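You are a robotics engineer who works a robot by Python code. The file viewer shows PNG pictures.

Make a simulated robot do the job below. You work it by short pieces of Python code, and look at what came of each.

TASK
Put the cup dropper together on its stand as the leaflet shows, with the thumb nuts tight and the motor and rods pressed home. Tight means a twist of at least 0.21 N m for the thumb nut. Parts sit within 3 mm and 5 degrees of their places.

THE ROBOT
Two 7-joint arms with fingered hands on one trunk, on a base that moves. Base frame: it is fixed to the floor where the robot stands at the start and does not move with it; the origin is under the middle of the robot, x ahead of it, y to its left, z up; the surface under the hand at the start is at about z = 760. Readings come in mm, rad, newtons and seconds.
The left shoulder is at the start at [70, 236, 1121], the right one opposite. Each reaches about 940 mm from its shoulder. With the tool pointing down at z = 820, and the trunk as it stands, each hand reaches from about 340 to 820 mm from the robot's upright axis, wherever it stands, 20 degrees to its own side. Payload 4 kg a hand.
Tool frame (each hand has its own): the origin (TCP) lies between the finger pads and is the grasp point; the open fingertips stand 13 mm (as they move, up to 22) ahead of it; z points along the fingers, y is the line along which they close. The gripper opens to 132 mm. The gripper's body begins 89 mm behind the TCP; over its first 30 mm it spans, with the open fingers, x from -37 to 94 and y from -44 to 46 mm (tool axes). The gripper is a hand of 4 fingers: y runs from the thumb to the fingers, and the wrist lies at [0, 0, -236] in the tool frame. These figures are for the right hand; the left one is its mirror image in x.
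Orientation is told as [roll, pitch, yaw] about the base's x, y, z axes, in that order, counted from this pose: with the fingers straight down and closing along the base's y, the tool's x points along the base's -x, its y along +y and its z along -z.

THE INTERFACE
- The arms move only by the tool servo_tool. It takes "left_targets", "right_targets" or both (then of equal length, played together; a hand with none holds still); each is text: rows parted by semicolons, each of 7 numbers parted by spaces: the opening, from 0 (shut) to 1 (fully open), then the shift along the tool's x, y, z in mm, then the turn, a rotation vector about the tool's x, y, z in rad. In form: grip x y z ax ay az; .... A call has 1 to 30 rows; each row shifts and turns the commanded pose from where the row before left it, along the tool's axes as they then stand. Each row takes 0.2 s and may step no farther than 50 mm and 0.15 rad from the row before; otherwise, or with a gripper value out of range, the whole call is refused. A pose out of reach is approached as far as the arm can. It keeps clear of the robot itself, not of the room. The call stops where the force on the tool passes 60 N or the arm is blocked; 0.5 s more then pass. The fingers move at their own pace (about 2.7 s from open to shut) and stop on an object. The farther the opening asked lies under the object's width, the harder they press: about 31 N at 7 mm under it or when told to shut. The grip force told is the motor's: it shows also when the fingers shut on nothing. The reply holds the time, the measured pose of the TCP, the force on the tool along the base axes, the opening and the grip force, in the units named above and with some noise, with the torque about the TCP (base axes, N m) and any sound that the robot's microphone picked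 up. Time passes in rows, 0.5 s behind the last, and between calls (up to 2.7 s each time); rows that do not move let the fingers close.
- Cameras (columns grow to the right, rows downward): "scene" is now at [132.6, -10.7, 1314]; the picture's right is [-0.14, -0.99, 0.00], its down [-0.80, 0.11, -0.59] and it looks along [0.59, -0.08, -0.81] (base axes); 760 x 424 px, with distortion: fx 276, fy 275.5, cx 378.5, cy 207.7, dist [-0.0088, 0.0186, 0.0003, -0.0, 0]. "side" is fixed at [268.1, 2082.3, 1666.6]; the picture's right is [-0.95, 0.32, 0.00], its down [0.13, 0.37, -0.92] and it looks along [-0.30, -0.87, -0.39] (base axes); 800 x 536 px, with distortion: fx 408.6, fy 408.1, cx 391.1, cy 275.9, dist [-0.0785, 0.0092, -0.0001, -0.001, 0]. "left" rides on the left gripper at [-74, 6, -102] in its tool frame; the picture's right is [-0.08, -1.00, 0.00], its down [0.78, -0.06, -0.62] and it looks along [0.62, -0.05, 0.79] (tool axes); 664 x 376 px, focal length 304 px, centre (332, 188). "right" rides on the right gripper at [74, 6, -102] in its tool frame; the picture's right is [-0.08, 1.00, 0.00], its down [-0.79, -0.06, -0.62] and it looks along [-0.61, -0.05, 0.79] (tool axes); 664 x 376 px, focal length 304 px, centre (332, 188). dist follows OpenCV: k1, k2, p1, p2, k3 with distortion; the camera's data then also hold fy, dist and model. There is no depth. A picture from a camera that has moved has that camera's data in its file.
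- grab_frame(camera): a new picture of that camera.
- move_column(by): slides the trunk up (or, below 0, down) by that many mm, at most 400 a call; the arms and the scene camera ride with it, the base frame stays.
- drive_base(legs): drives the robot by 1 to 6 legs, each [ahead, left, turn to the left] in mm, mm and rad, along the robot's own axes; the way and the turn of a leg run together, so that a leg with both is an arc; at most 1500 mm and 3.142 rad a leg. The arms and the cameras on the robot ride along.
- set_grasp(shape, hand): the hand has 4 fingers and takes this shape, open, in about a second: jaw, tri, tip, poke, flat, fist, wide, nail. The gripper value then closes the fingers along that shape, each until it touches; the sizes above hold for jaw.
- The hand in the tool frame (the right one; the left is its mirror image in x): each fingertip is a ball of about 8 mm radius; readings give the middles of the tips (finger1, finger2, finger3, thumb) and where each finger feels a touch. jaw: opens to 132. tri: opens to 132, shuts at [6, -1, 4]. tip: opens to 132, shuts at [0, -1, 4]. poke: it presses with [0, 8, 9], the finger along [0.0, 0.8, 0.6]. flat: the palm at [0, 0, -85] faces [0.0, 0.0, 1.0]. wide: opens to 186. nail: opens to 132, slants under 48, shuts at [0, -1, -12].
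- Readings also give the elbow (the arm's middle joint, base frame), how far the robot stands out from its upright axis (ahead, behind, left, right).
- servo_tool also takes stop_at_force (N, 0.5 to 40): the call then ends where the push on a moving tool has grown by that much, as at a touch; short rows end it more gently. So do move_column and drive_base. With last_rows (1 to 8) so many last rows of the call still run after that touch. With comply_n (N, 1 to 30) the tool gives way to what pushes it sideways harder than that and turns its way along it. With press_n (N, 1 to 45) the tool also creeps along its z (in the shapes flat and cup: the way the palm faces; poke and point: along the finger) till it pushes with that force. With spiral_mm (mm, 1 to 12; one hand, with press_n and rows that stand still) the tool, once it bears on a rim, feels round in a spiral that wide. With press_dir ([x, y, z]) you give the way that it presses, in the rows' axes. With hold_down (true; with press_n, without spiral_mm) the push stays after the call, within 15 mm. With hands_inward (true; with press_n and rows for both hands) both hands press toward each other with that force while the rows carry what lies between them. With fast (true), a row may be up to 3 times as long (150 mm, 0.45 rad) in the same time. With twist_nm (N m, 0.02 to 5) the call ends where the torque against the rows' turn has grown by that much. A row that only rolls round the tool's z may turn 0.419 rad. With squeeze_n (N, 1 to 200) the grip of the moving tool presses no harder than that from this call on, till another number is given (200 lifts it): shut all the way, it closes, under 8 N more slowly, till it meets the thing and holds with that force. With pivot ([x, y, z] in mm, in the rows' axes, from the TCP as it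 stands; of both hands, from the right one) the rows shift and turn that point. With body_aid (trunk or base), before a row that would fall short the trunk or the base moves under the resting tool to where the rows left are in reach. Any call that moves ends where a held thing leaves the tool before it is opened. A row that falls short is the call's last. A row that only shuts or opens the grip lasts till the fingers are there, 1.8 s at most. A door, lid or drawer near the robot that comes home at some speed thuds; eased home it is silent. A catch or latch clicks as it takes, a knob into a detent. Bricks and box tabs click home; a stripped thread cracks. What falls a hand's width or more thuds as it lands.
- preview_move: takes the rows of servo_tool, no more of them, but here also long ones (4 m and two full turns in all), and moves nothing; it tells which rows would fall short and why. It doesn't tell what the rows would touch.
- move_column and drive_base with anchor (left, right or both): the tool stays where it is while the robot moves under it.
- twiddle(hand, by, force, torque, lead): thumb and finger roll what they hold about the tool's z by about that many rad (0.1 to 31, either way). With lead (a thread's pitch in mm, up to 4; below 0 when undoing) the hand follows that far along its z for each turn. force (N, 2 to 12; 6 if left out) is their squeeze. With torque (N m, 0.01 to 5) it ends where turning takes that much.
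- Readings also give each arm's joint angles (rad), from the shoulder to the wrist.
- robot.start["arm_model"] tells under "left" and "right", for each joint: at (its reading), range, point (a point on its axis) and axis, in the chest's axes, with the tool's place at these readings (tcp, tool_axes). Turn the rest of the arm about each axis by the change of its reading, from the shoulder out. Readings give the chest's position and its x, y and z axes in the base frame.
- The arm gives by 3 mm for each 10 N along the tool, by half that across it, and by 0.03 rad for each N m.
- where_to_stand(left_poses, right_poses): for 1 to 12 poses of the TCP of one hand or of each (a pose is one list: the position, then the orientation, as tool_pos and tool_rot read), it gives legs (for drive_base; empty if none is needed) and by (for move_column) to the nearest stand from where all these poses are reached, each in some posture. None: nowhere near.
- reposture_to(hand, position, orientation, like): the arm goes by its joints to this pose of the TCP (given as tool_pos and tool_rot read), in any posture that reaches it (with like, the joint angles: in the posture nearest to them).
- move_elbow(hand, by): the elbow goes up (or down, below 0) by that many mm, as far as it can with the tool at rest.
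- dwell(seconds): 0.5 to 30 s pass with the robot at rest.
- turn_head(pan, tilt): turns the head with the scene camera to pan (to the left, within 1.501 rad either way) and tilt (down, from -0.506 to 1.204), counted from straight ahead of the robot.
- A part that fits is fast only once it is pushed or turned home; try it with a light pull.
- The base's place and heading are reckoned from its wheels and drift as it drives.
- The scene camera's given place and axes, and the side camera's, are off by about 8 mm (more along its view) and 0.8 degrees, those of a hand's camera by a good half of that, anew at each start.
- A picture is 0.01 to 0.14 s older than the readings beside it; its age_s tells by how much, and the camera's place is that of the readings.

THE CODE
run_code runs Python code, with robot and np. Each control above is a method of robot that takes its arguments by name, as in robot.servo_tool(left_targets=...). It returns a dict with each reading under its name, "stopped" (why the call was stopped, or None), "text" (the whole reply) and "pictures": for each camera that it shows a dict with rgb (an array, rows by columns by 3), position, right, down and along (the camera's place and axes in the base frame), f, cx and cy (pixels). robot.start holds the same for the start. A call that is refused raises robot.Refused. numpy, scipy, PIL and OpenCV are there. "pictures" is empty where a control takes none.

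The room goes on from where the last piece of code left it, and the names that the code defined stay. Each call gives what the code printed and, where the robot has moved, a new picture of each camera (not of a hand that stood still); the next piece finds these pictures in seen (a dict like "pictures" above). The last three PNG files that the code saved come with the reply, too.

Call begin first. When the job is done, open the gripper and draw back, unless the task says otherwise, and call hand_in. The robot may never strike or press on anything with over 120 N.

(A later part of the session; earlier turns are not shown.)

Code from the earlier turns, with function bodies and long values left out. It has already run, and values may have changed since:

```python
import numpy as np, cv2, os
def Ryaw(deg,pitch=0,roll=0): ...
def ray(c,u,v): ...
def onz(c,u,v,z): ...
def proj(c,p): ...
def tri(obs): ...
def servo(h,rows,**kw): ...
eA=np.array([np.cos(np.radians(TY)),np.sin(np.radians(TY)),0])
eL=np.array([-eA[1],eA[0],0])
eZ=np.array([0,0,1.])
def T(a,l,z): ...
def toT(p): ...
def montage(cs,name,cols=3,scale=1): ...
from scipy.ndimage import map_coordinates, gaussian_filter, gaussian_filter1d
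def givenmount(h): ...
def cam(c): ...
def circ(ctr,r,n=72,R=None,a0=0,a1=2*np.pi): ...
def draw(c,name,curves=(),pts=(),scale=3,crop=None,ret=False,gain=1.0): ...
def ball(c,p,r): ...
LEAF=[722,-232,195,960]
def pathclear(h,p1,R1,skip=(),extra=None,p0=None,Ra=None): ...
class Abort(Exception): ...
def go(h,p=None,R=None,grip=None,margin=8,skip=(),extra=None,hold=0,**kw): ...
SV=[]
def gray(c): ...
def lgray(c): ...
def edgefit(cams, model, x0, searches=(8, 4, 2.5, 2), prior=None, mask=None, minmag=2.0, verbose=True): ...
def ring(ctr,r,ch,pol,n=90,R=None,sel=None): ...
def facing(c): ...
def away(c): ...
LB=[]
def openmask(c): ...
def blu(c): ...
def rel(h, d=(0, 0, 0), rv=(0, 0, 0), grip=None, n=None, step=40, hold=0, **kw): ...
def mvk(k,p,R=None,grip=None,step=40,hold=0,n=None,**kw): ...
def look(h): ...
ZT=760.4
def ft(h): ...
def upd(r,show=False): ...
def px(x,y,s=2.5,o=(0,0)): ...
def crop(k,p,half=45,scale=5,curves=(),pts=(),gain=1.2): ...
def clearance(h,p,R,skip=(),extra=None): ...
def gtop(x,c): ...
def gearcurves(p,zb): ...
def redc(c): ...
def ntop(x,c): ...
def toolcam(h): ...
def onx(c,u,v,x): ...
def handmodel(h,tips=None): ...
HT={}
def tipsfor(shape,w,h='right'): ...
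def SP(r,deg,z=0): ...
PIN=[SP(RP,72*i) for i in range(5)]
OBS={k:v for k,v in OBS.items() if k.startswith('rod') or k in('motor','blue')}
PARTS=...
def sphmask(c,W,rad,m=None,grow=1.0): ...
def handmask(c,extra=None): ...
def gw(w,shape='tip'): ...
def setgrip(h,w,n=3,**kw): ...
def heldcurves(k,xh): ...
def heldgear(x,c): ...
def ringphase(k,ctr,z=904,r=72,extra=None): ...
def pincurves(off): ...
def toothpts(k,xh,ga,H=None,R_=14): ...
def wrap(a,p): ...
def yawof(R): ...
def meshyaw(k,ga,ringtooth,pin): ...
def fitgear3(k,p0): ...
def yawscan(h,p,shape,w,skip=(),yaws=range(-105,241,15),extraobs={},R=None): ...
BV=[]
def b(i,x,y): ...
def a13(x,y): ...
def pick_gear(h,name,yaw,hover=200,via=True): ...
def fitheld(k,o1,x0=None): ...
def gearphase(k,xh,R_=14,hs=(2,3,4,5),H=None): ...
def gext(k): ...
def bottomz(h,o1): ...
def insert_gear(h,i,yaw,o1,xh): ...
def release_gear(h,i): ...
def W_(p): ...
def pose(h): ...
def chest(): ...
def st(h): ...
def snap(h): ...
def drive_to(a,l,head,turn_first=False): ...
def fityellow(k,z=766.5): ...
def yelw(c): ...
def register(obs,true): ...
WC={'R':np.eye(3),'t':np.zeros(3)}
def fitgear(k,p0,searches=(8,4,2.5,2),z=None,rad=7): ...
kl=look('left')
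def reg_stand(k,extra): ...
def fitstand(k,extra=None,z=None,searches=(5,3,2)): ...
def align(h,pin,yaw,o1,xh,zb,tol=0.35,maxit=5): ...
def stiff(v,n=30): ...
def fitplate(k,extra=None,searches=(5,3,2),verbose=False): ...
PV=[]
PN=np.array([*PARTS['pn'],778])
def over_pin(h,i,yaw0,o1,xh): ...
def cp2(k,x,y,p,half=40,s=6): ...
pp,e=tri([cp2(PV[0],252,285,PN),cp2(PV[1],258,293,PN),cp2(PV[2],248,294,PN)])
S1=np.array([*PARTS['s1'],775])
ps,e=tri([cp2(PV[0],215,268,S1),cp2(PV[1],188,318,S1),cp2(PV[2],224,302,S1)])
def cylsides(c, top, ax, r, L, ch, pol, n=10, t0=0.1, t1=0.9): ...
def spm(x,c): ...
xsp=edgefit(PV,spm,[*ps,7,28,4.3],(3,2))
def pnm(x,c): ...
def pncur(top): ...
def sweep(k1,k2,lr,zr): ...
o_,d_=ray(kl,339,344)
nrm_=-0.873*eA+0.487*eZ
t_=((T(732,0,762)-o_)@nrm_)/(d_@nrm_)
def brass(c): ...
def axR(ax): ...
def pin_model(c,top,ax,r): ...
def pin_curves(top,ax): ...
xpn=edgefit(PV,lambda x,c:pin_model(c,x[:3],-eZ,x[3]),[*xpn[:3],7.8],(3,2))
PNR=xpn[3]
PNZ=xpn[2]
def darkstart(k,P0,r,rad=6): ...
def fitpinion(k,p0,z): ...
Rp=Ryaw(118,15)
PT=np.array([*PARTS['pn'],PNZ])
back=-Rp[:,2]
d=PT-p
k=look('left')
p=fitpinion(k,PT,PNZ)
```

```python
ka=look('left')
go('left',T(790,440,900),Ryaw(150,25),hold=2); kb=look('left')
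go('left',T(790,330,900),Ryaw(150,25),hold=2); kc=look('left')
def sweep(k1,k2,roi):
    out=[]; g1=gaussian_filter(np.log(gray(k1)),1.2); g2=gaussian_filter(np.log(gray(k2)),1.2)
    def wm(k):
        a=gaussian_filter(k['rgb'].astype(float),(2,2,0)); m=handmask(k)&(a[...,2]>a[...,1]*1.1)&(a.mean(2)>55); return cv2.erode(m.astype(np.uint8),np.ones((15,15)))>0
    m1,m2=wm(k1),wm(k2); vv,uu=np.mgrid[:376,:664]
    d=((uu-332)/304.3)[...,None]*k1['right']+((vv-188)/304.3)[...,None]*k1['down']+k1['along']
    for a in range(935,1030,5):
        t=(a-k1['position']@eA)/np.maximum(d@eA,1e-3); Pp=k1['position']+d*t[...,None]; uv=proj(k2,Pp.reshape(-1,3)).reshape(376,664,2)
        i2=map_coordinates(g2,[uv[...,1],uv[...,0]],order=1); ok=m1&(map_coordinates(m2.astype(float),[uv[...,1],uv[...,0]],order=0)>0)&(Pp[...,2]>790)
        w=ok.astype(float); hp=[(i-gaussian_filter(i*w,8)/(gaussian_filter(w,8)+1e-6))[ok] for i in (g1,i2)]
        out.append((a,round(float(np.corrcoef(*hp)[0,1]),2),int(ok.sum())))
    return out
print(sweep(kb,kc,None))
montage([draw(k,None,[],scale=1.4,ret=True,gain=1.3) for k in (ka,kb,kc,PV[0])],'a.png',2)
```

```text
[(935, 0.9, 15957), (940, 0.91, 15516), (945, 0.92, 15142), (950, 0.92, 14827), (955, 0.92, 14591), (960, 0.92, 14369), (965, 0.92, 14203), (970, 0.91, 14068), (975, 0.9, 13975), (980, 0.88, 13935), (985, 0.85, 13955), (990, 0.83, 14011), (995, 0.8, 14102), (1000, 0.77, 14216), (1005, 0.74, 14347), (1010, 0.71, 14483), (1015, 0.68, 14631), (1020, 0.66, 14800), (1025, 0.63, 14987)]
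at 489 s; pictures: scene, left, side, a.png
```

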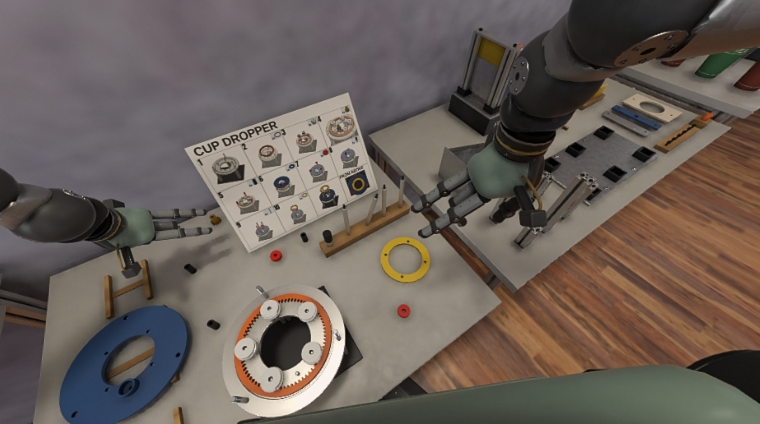

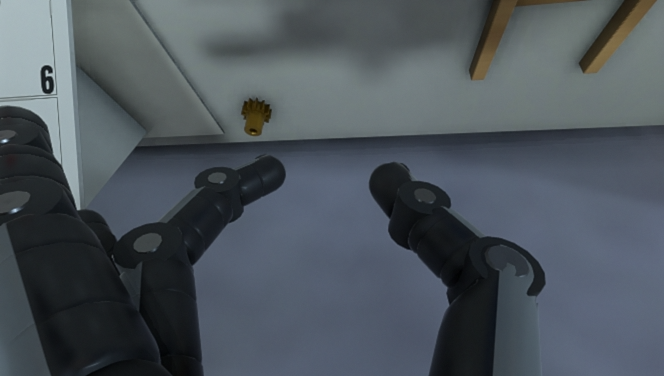

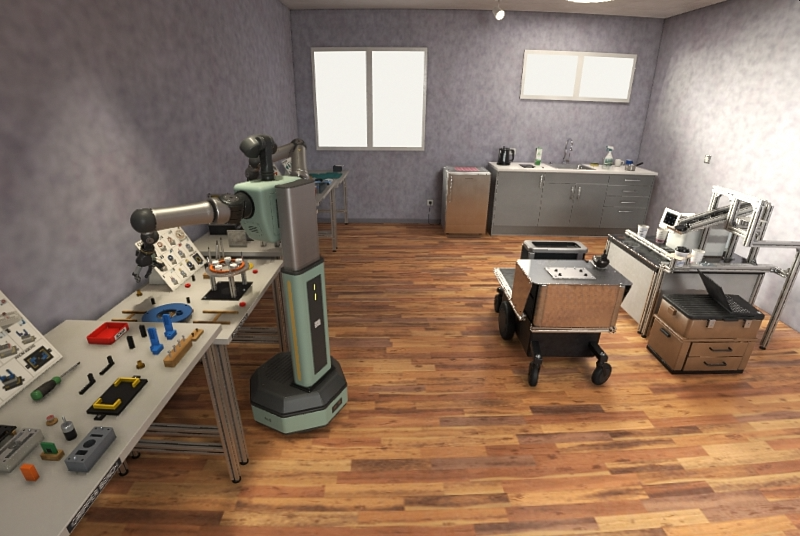

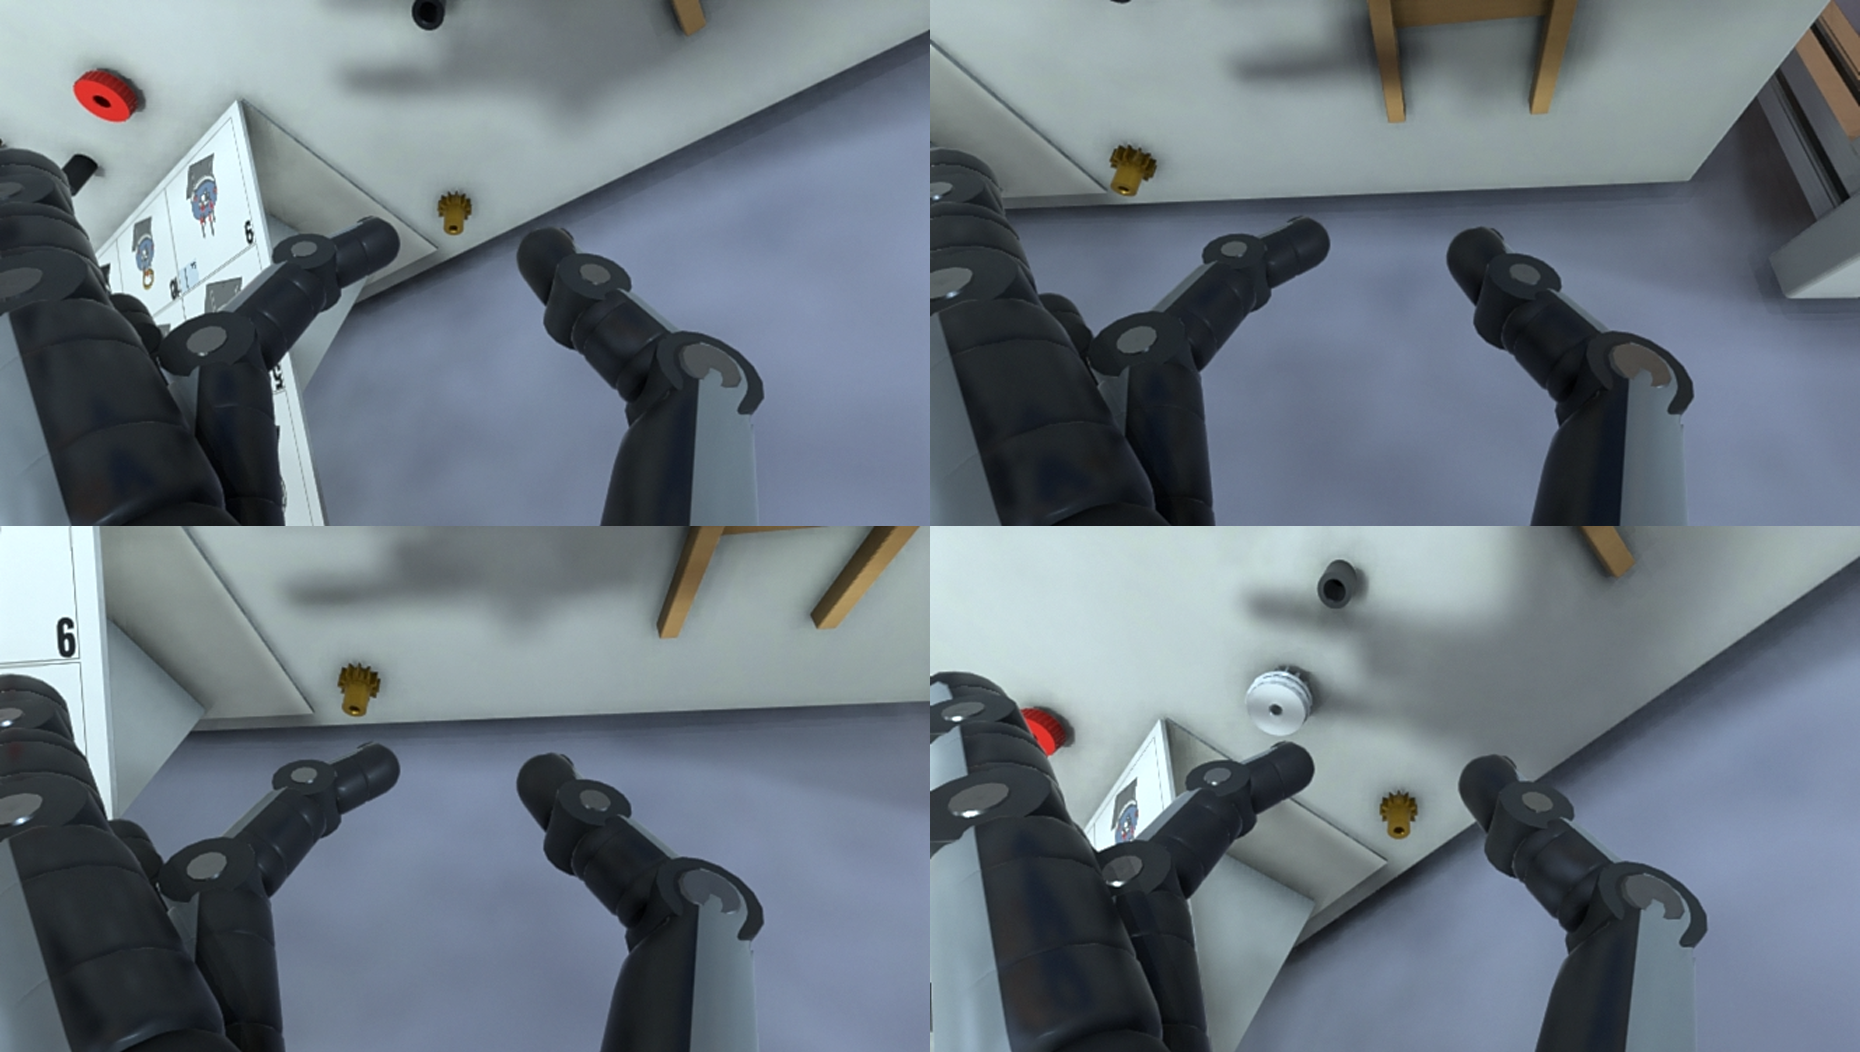

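```python
print('prop corner',toT(onz(kc,146,132,763)),toT(onz(PV[0],274,268,763)),toT(tri([(kc,146,132),(PV[0],274,268)])[0]),'base corner',toT(onz(kc,223,133,763)))
LEAF[3]=953
PROP=toT(onz(kc,146,132,763))[1]
_clear1=clearance
def clearance(h,p,R,skip=(),extra=None):
    out=_clear1(h,p,R,skip,extra); M=handmodel(h); W=p+M[:,:3]@R.T; a=W@eA; l=W@eL
    behind=(a-LEAF[0])*0.873-(W[:,2]-762)*0.487
    out['prop']=(np.sqrt(np.maximum(-behind,0)**2+np.maximum(l-PROP,0)**2+np.maximum(W[:,2]-1000,0)**2)-M[:,3]).min()
    return {k:v for k,v in out.items() if k not in skip}
def worst(h,p,R,w,skip,idles=((103,-11),(90,-4),(78,4))):
    best=(1e9,None)
    for idle in idles:
        t=tipsfor('tip',w,h); t[[0,2],1]=idle[0]; t[[0,2],2]=idle[1]; HT[h]=t
        o=clearance(h,np.array(p,float),R,skip); k=min(o,key=o.get); best=min(best,(round(float(o[k]),1),k))
    del HT[h]; return best
for pit in (12,16,20):
    for y in (90,100,110,120):
        R=Ryaw(y,pit); G=PT-1.5*eZ
        print(pit,y,[worst('left',G+d,R,30,('pn','table')) for d in (0*eZ,15*eZ,30*eZ,30*eZ+30*eL,30*eZ+60*eL-10*eA)], worst('left',G,R,30,('pn','leaf','wall','prop')))
```

```text
prop corner [916.31 110.13 763.  ] [912.13 112.12 763.  ] [907.96 118.72 769.4 ] base corner [923.53 193.78 763.  ]
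12 90 [(5.8, 'wall'), (5.8, 'wall'), (5.8, 'wall'), (5.8, 'wall'), (15.8, 'wall')] (5.7, 'table')
12 100 [(10.8, 'wall'), (10.8, 'wall'), (10.8, 'wall'), (10.8, 'wall'), (20.8, 'wall')] (5.7, 'table')
12 110 [(16.9, 'wall'), (16.9, 'wall'), (16.6, 'leaf'), (16.9, 'wall'), (26.9, 'wall')] (5.7, 'table')
12 120 [(20.6, 'leaf'), (20.8, 'leaf'), (18.5, 'leaf'), (24.1, 'wall'), (34.1, 'wall')] (5.7, 'table')
16 90 [(6.7, 'wall'), (6.7, 'wall'), (6.7, 'wall'), (6.7, 'wall'), (16.7, 'wall')] (4.2, 'table')
16 100 [(12.2, 'wall'), (12.2, 'wall'), (12.2, 'wall'), (12.2, 'wall'), (22.2, 'wall')] (4.2, 'table')
16 110 [(18.8, 'wall'), (18.8, 'wall'), (17.1, 'leaf'), (18.8, 'wall'), (28.8, 'wall')] (4.2, 'table')
16 120 [(26.3, 'wall'), (25.2, 'leaf'), (18.3, 'leaf'), (26.3, 'wall'), (36.3, 'wall')] (4.2, 'table')
20 90 [(7.7, 'wall'), (7.7, 'wall'), (7.7, 'wall'), (7.7, 'wall'), (17.7, 'wall')] (2.7, 'table')
20 100 [(13.6, 'wall'), (13.6, 'wall'), (13.6, 'wall'), (13.6, 'wall'), (23.6, 'wall')] (2.7, 'table')
20 110 [(20.6, 'wall'), (20.6, 'wall'), (17.8, 'leaf'), (20.6, 'wall'), (30.6, 'wall')] (2.7, 'table')
20 120 [(28.5, 'wall'), (25.2, 'leaf'), (18.4, 'leaf'), (28.5, 'wall'), (38.5, 'wall')] (2.7, 'table')
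at 489 s; pictures: none, as the robot has not moved
```

```python
Rp=Ryaw(113,13); PINCH=np.array([0,-0.5,4.5])
def gp(top,R,depth=6): return np.array(top)-depth*eZ-R@PINCH
setgrip('left',30)
G=gp(PT,Rp)
go('left',G+60*eZ+100*eL-30*eA,Rp); go('left',G+30*eZ+60*eL-10*eA,Rp,hold=1)
go('left',G+27*eZ,Rp,hold=2,skip=('pn',),step=15); kq=look('left'); p=fitpinion(kq,PT,PNZ); print(p,PT)
mvk(kq,gp(p,Rp),Rp,n=4,hold=2,stop_at_force=3); k=look('left'); p=fitpinion(k,p,PNZ); print(p,'pinch err',k['R'].T@(gp(p,k['R'])-k['p'])); st('left')
draw(k,'a.png',pin_curves(p,-eZ),scale=5,crop=(220,70,440,260),gain=1.4)
```

```text
[921.4  -71.11 785.85] [920.47 -69.88 785.85]
[922.02 -71.46 785.85] pinch err [ 0.55 -0.06  0.65]
left t 497.5 pos [920.7 -70.6 784.7] rot [  0.   13.1 112.9] F [0.0, -0.2, -0.7] M [0.0, 0.01, -0.03] w 29.7 gf 0.1
at 498 s; pictures: scene, left, side, a.png
```

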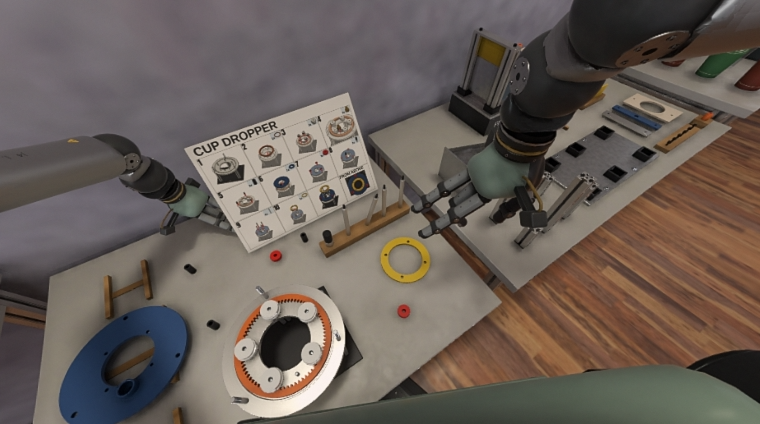

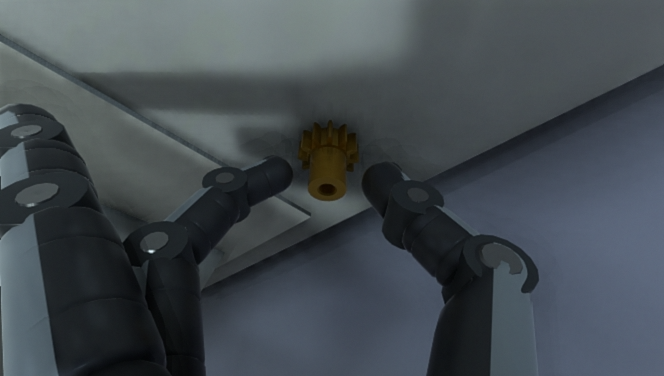

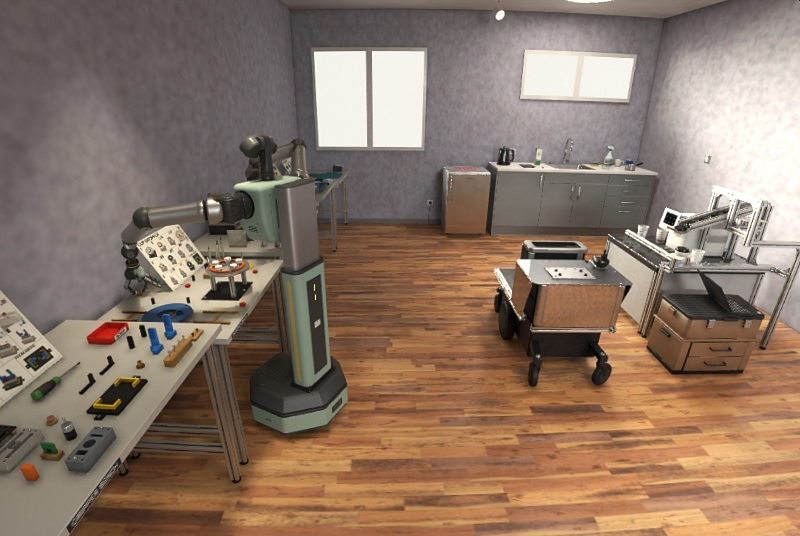

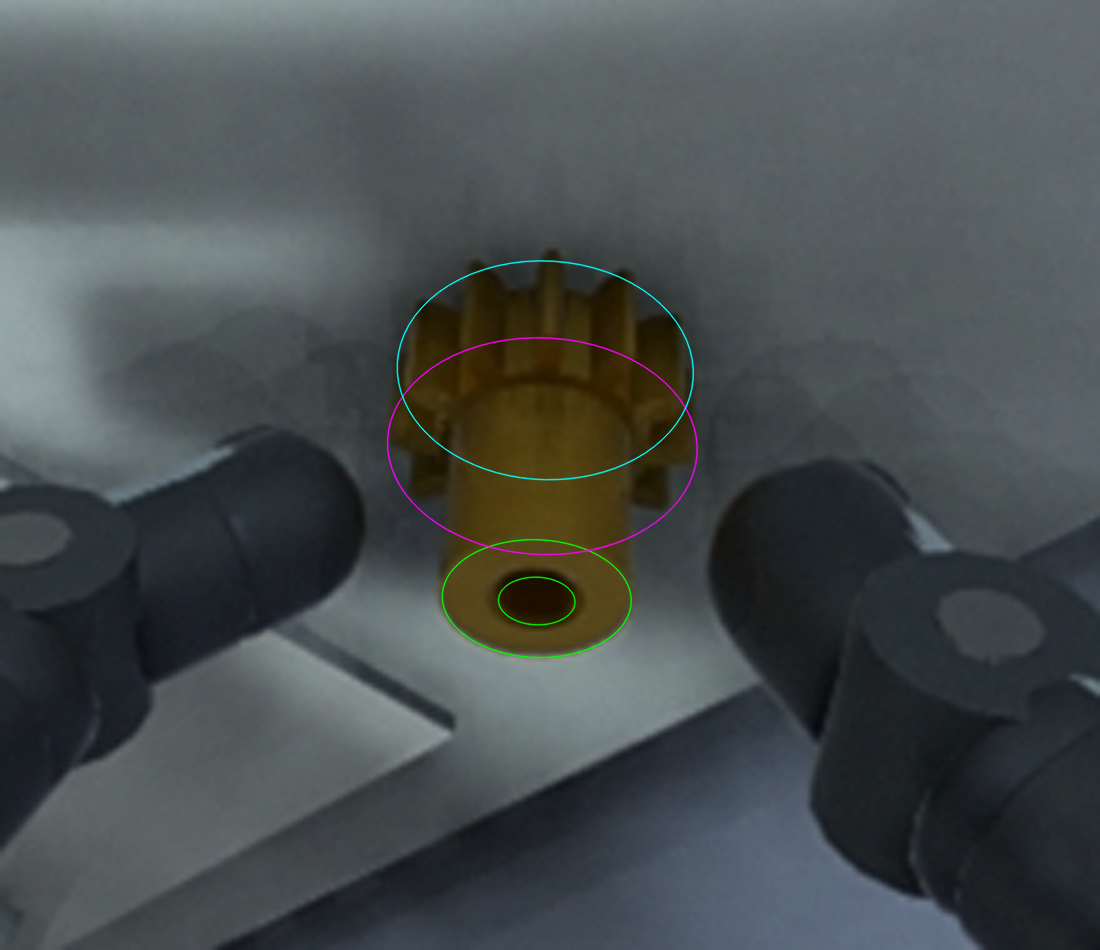

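```python
PH=28.0
def pin_curves(top,ax):
    R=axR(ax); return [(circ(top,7.9,R=R),0),(circ(top,3.2,R=R),0),(circ(top+(PH-10)*ax,14,R=R),1),(circ(top+PH*ax,14,R=R),2)]
setgrip('left',4,4,squeeze_n=8); st('left'); ft('left')
k1=look('left'); p=fitpinion(k1,p,PNZ); oP=k1['R'].T@(p-k1['p']); aP=k1['R'].T@-eZ; print(oP,aP)
del OBS['pn']
rel('left',(0,0,25),n=4,hold=1); k2=look('left'); st('left')
def heldpin(k,o,ax):
    x=edgefit([k],lambda x,c:pin_model(c,c['p']+c['R']@x[:3],c['R']@ax,PNR),o,(4,2.5,2),mask=handmask,prior=lambda x:stiff([(x[:3]-o)@ax/0.15]),verbose=False); return x
o2=heldpin(k2,oP,aP); print(o2)
montage([crop(k1,k1['p'],60,6,pin_curves(p,-eZ),gain=1.6),crop(k2,k2['p'],60,6,pin_curves(k2['p']+k2['R']@o2,k2['R']@aP),gain=1.6)],'a.png',2)
PEX=np.array([[*(oP+aP*22),16]])
pp_=pose('left')[0]; go('left',pp_+60*eL-10*eA+5*eZ,Rp,extra=PEX,step=15); go('left',pp_+110*eL-50*eA+60*eZ,Rp,extra=PEX); go('left',T(720,330,1010),Ryaw(80,13),extra=PEX); st('left')
```

```text
STOPPED: stopped in row 3 (left hand): the held thing left the tool; the commanded pose is now the measured one
left t 499.6 pos [920.6 -70.6 784.7] rot [  0.   13.1 112.9] F [0.0, 0.0, -1.0] M [0.0, 0.01, 0.02] w 5.9 gf 7.6
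  tips [[-22.3, 97.5, -7.8], [0.3, 8.0, 3.9], [22.7, 98.3, -8.0], [0.2, -11.2, 3.7]] []
[-3.17  4.18 -1.82] [-0.23 -0.    0.97]
left t 501.8 pos [920.1 -69.7 809. ] rot [  0.   13.1 112.9] F [-0.4, 0.7, -0.4] M [-0.03, 0.0, -0.03] w 5.1 gf 0.0
[-3.19  5.28 -1.82]
left t 505.9 pos [ 789.2   72.2 1006.6] rot [-0.2 12.8 80.1] F [-0.2, -1.7, -0.7] M [0.02, -0.02, 0.0] w 5.5 gf 0.0
at 506 s; pictures: scene, left, side, a.png
```

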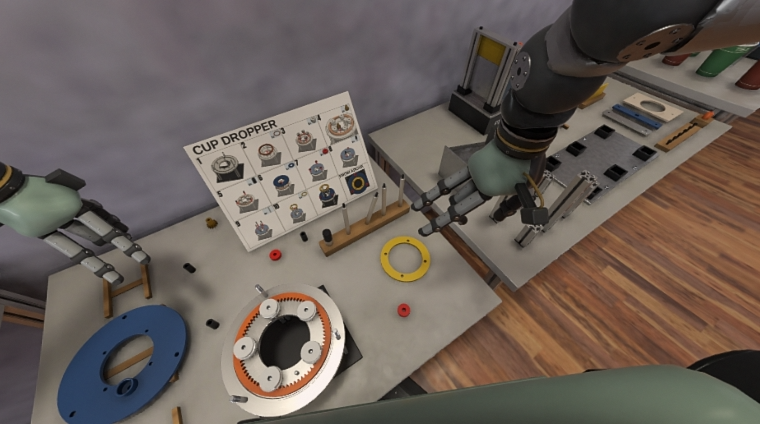

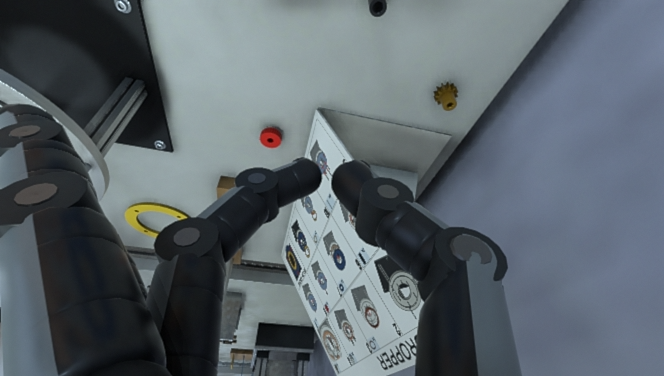

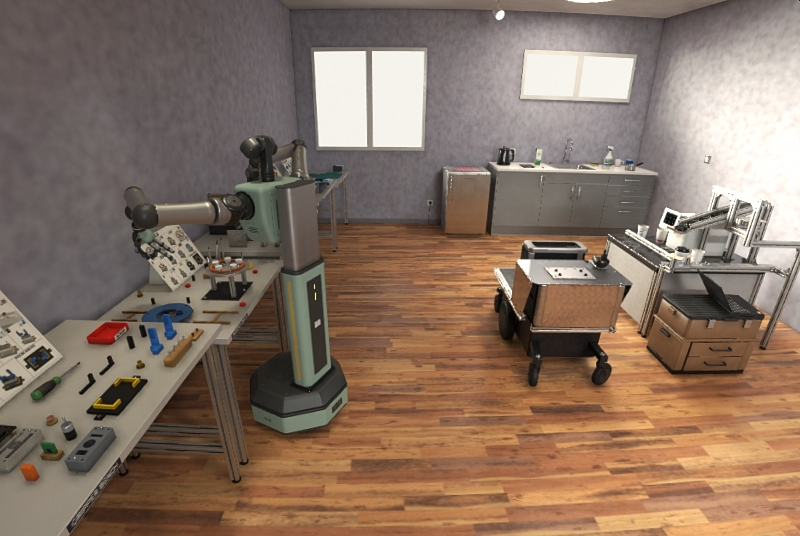

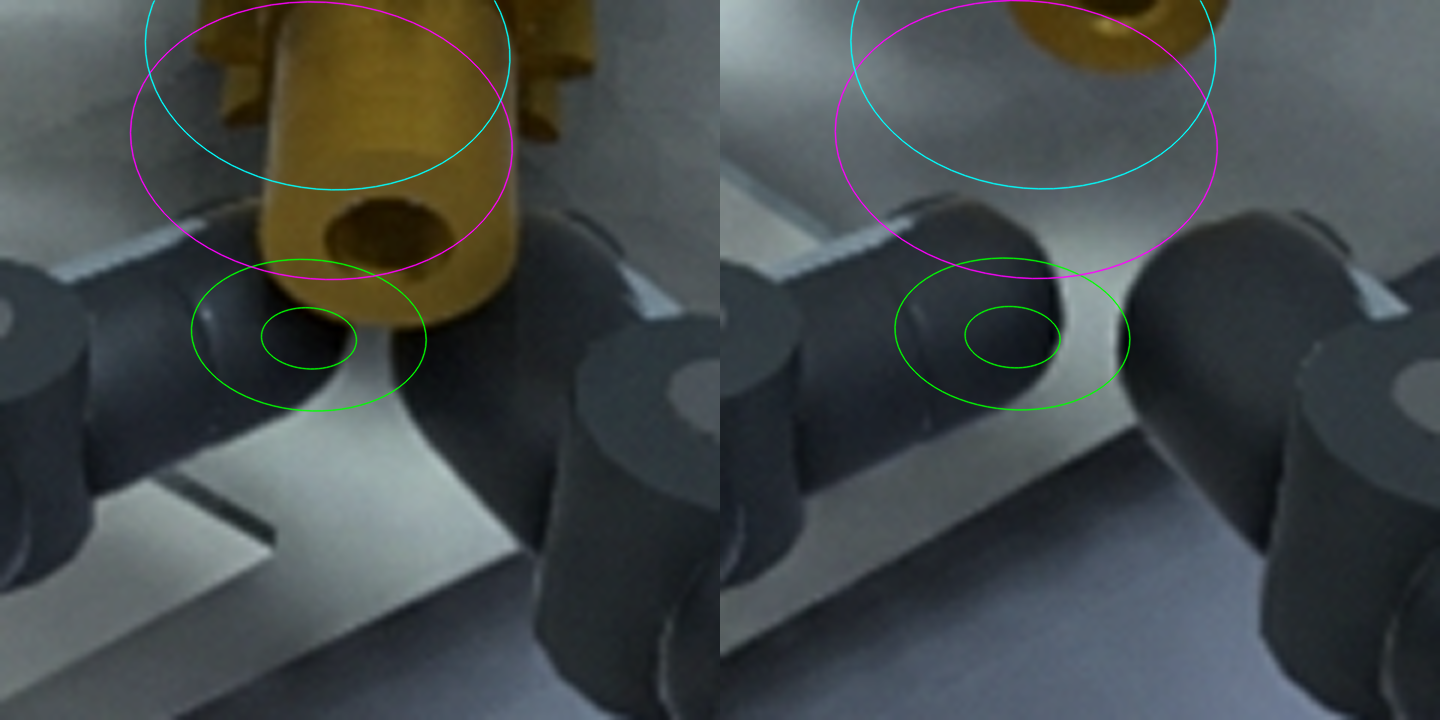

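```python
def pinfit3(ks,p0):
    return edgefit(ks,lambda x,c:pin_model(c,x[:3],-eZ,x[3]),[*p0,7.6],(5,3,2),mask=handmask)
xo=pinfit3([ka,kb,kc,kq,k],[920,-68,788]); print('before',xo,'pinch err',k['R'].T@(gp(xo[:3],k['R'])-k['p']))
for kk in (ka,kb,kc,kq,k): print(fitpinion(kk,xo[:2],xo[2]))
setgrip('left',34)
kn=look('left'); p=onz(kn,450,104,xo[2]); p=fitpinion(kn,p,xo[2]); print('now',p,toT(p))
OBS['pn']=(p[:2],14,789); NV=[]
for pos,R in [(T(790,350,900),Ryaw(150,25)),(T(815,345,870),Ryaw(155,10)),(T(850,345,860),Ryaw(110,13)),(T(865,340,850),Ryaw(75,13))]:
    try: go('left',pos,R,hold=2); NV.append(look('left'))
    except Abort as e: print(e)
for kk in NV: print(fitpinion(kk,p,xo[2]))
xpn=pinfit3(NV,p); print(xpn,toT(xpn[:3]))
montage([crop(kk,xpn[:3]-10*eZ,40,6,pin_curves(xpn[:3],-eZ),gain=1.4) for kk in NV],'a.png',4)
```

```text
n/med [(67, 0.61), (66, 0.83), (66, 0.23), (67, 0.5), (60, 0.44)]
before [921.41 -70.37 786.1    7.66] pinch err [-0.61  0.08  0.12]
[920.41 -69.61 786.1 ]
[922.62 -69.81 786.1 ]
[921.29 -70.08 786.1 ]
[921.3  -70.88 786.1 ]
[921.87 -71.15 786.1 ]
now [915.15 -56.94 786.1 ] [881.66 251.8  786.1 ]
[914.53 -56.34 786.1 ]
[914.65 -57.53 786.1 ]
[915.46 -55.88 786.1 ]
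[914.66 -58.88 786.1 ]
  n/med [(67, 0.57), (64, 0.16), (0, None), (67, 0.42)]
[914.85 -57.44 786.23   7.51] [881.55 251.23 786.23]
at 518 s; pictures: scene, left, side, a.png
```

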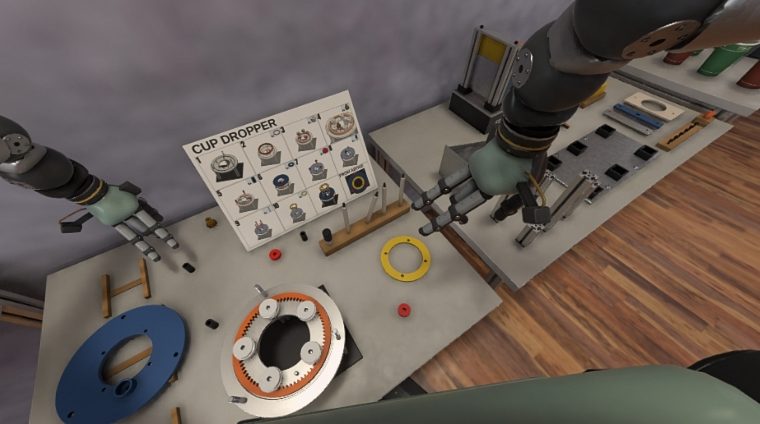

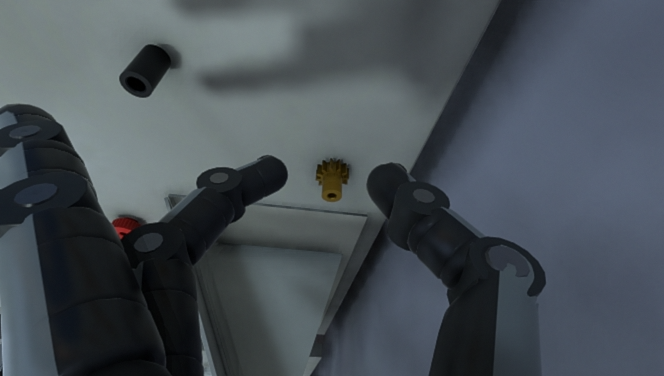

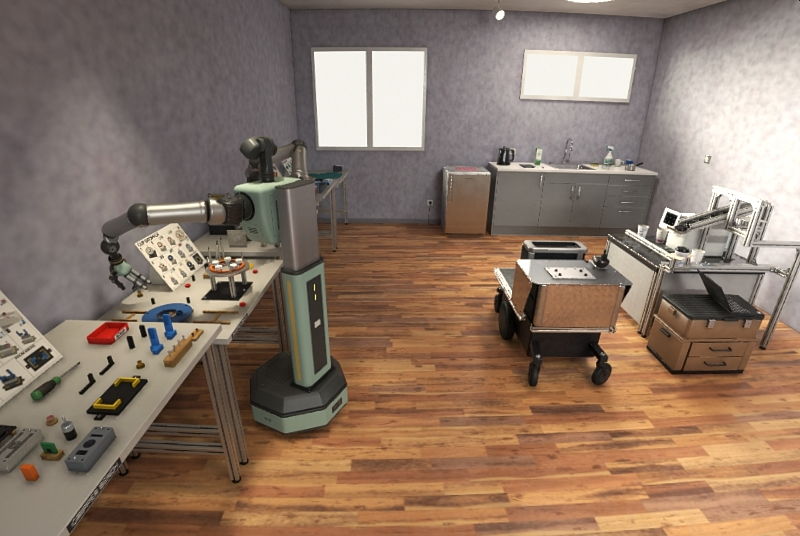

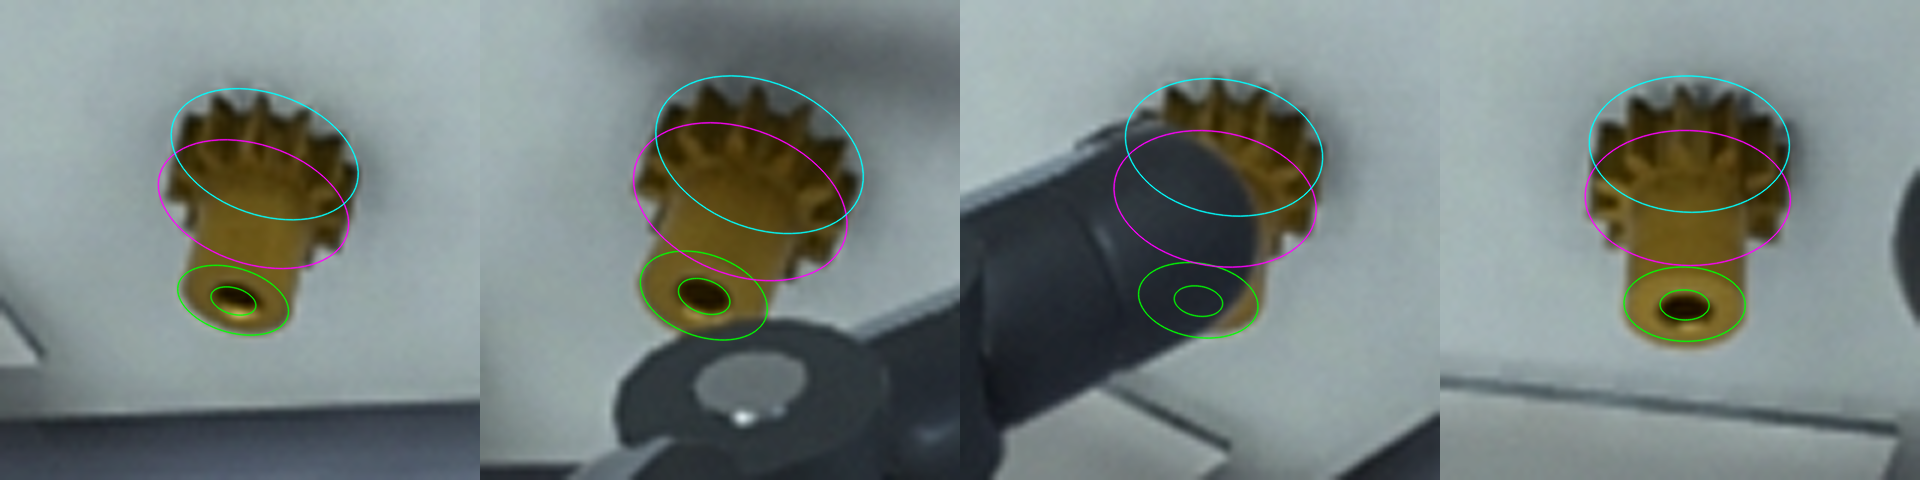

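```python
p1=fitpinion(k1,xpn[:2],786.1); print(p1)
for zz in (784,786.1,788):
    p1=fitpinion(k1,xpn[:2],zz); t=k1['R'].T@(p1-k1['p']); a=k1['R'].T@-eZ
    ds=[np.linalg.norm(np.cross(np.array(b_)-t,a)) for b_ in k1['tips'][[1,3]]]; print(zz,t,'dist to finger, thumb centres',np.round(ds,1))
k=cam(k); k1c=k1
im1=draw(k,None,[(ball(k,k['p']+k['R']@t,r_),0) for t,r_ in zip(k['tips'][[1,3]],(8,9))],scale=5,crop=(230,110,430,240),ret=True,gain=1.8)
im2=draw(k1,None,[(ball(k1,k1['p']+k1['R']@t,r_),0) for t,r_ in zip(k1['tips'][[1,3]],(8,9))],scale=5,crop=(230,110,430,240),ret=True,gain=1.8)
montage([im1,im2],'a.png',2); print(k['tips'],k1['tips'])
GMl=givenmount('left'); GMr=givenmount('right')
```

```text
[915.49 -56.38 786.1 ]
784 [-12.45  -0.58  -2.08] dist to finger, thumb centres [16.6 17.3]
786.1 [-14.02  -0.5   -4.6 ] dist to finger, thumb centres [18.3 19. ]
788 [-5.78  4.18 -4.64] dist to finger, thumb centres [ 9.  17.2]
[[-23.3 100.3  -9.9]
 [  1.6  22.3   4.9]
 [ 23.4 102.7 -12.4]
 [  0.2 -24.5   4.5]] [[-22.3  97.5  -7.8]
 [ -0.2   9.    4.9]
 [ 23.1 101.   -9.4]
 [  0.2 -11.2   3.7]]
left 65 [ -72.99    5.3  -100.78] [0.94 1.19 0.86] [1.27 1.49 1.35]
right 55 [  74.16    5.93 -101.36] [1.06 0.89 0.78] [1.31 1.38 1.16]
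at 518 s; pictures: a.png
```

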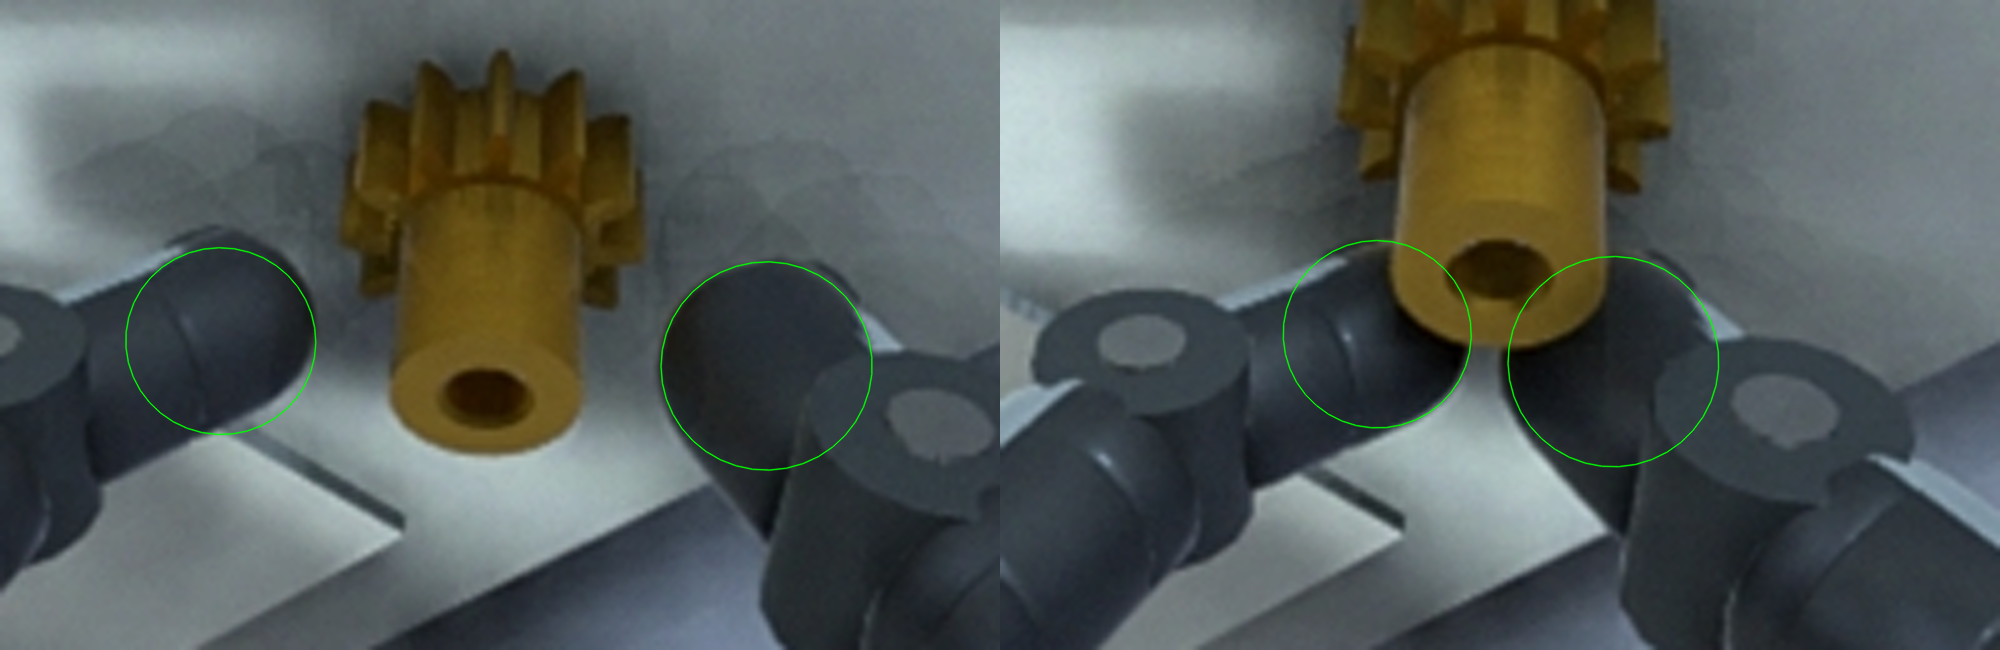

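```python
PNZ=786.1; PT=np.array([*xpn[:2],PNZ]); PARTS['pn']=xpn[:2].copy(); OBS['pn']=(xpn[:2],14,787)
for pit in (4,6,8,10):
    print(pit,[(y,worst('left',gp(PT,Ryaw(y,pit),7),Ryaw(y,pit),28,('pn','table'))) for y in (80,90,100,110,120)])
Rp=Ryaw(100,7); G=gp(PT,Rp,7)
setgrip('left',28)
go('left',G+50*eZ+80*eL-20*eA,Rp); go('left',G+30*eZ+40*eL-5*eA,Rp,hold=1)
go('left',G+27*eZ,Rp,hold=2,skip=('pn',),step=15); kq=look('left'); p=fitpinion(kq,PT,PNZ); print(p,PT)
mvk(kq,gp((p+PT)/2,Rp,7),Rp,n=4,hold=2,stop_at_force=3); k=look('left'); p=fitpinion(k,p,PNZ); print(p,'pinch err',k['R'].T@(gp(p,k['R'],7)-k['p']),'by map',k['R'].T@(gp(PT,k['R'],7)-k['p'])); st('left')
```

```text
4 [(80, (11.9, 'wall')), (90, (12.9, 'leaf')), (100, (11.6, 'leaf')), (110, (9.9, 'leaf')), (120, (7.8, 'leaf'))]
6 [(80, (12.2, 'wall')), (90, (15.1, 'wall')), (100, (18.9, 'leaf')), (110, (16.6, 'leaf')), (120, (13.7, 'leaf'))]
8 [(80, (12.5, 'wall')), (90, (15.7, 'wall')), (100, (20.2, 'wall')), (110, (23.4, 'leaf')), (120, (19.8, 'leaf'))]
10 [(80, (12.7, 'wall')), (90, (16.2, 'wall')), (100, (21.0, 'wall')), (110, (26.2, 'leaf')), (120, (26.0, 'leaf'))]
[916.8 -56.7 786.1] [914.85 -57.44 786.1 ]
[916.72 -57.55 786.1 ] pinch err [ 0.07 -0.86 -0.04] by map [-0.36  0.97 -0.09]
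left t 524.7 pos [915.3 -57.4 784.2] rot [  0.1   6.8 100.1] F [-0.5, -0.2, 0.4] M [0.0, 0.02, 0.03] w 27.6 gf 0.1
at 525 s; pictures: scene, left, side
```

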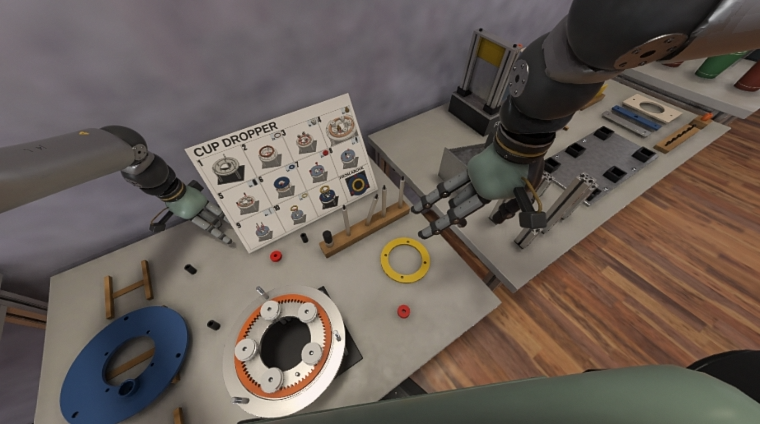

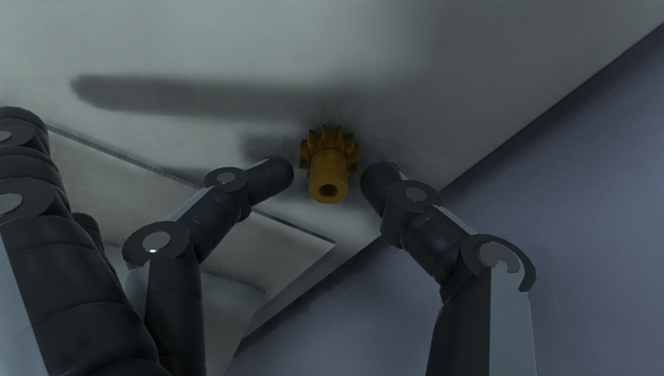

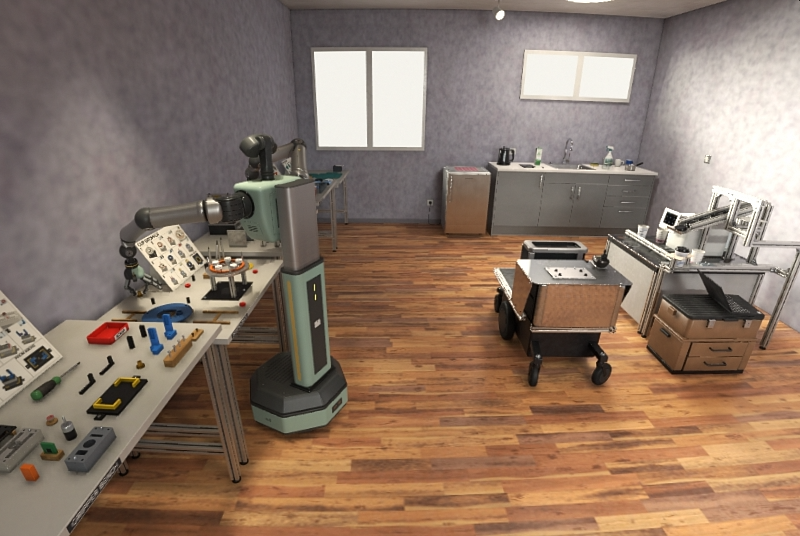

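```python
import inspect, time
k=look('left')
print(k.keys(), k['p'], k['R'])
from PIL import Image
im=Image.fromarray(k['rgb']).resize((1328,752),Image.LANCZOS); im.save('a.png')
import dis
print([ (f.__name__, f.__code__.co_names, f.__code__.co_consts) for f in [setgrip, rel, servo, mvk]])
```

```text
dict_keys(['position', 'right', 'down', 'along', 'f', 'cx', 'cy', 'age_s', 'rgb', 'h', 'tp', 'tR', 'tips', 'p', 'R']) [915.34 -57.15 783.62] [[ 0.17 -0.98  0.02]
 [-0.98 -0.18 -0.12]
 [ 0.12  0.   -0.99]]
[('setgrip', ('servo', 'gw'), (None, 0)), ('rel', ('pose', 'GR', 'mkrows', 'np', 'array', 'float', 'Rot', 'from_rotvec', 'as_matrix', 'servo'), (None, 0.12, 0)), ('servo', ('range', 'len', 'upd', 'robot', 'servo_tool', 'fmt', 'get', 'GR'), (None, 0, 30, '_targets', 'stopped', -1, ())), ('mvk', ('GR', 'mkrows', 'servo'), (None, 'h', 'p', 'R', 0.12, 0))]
at 525 s; pictures: scene, side, a.png
```

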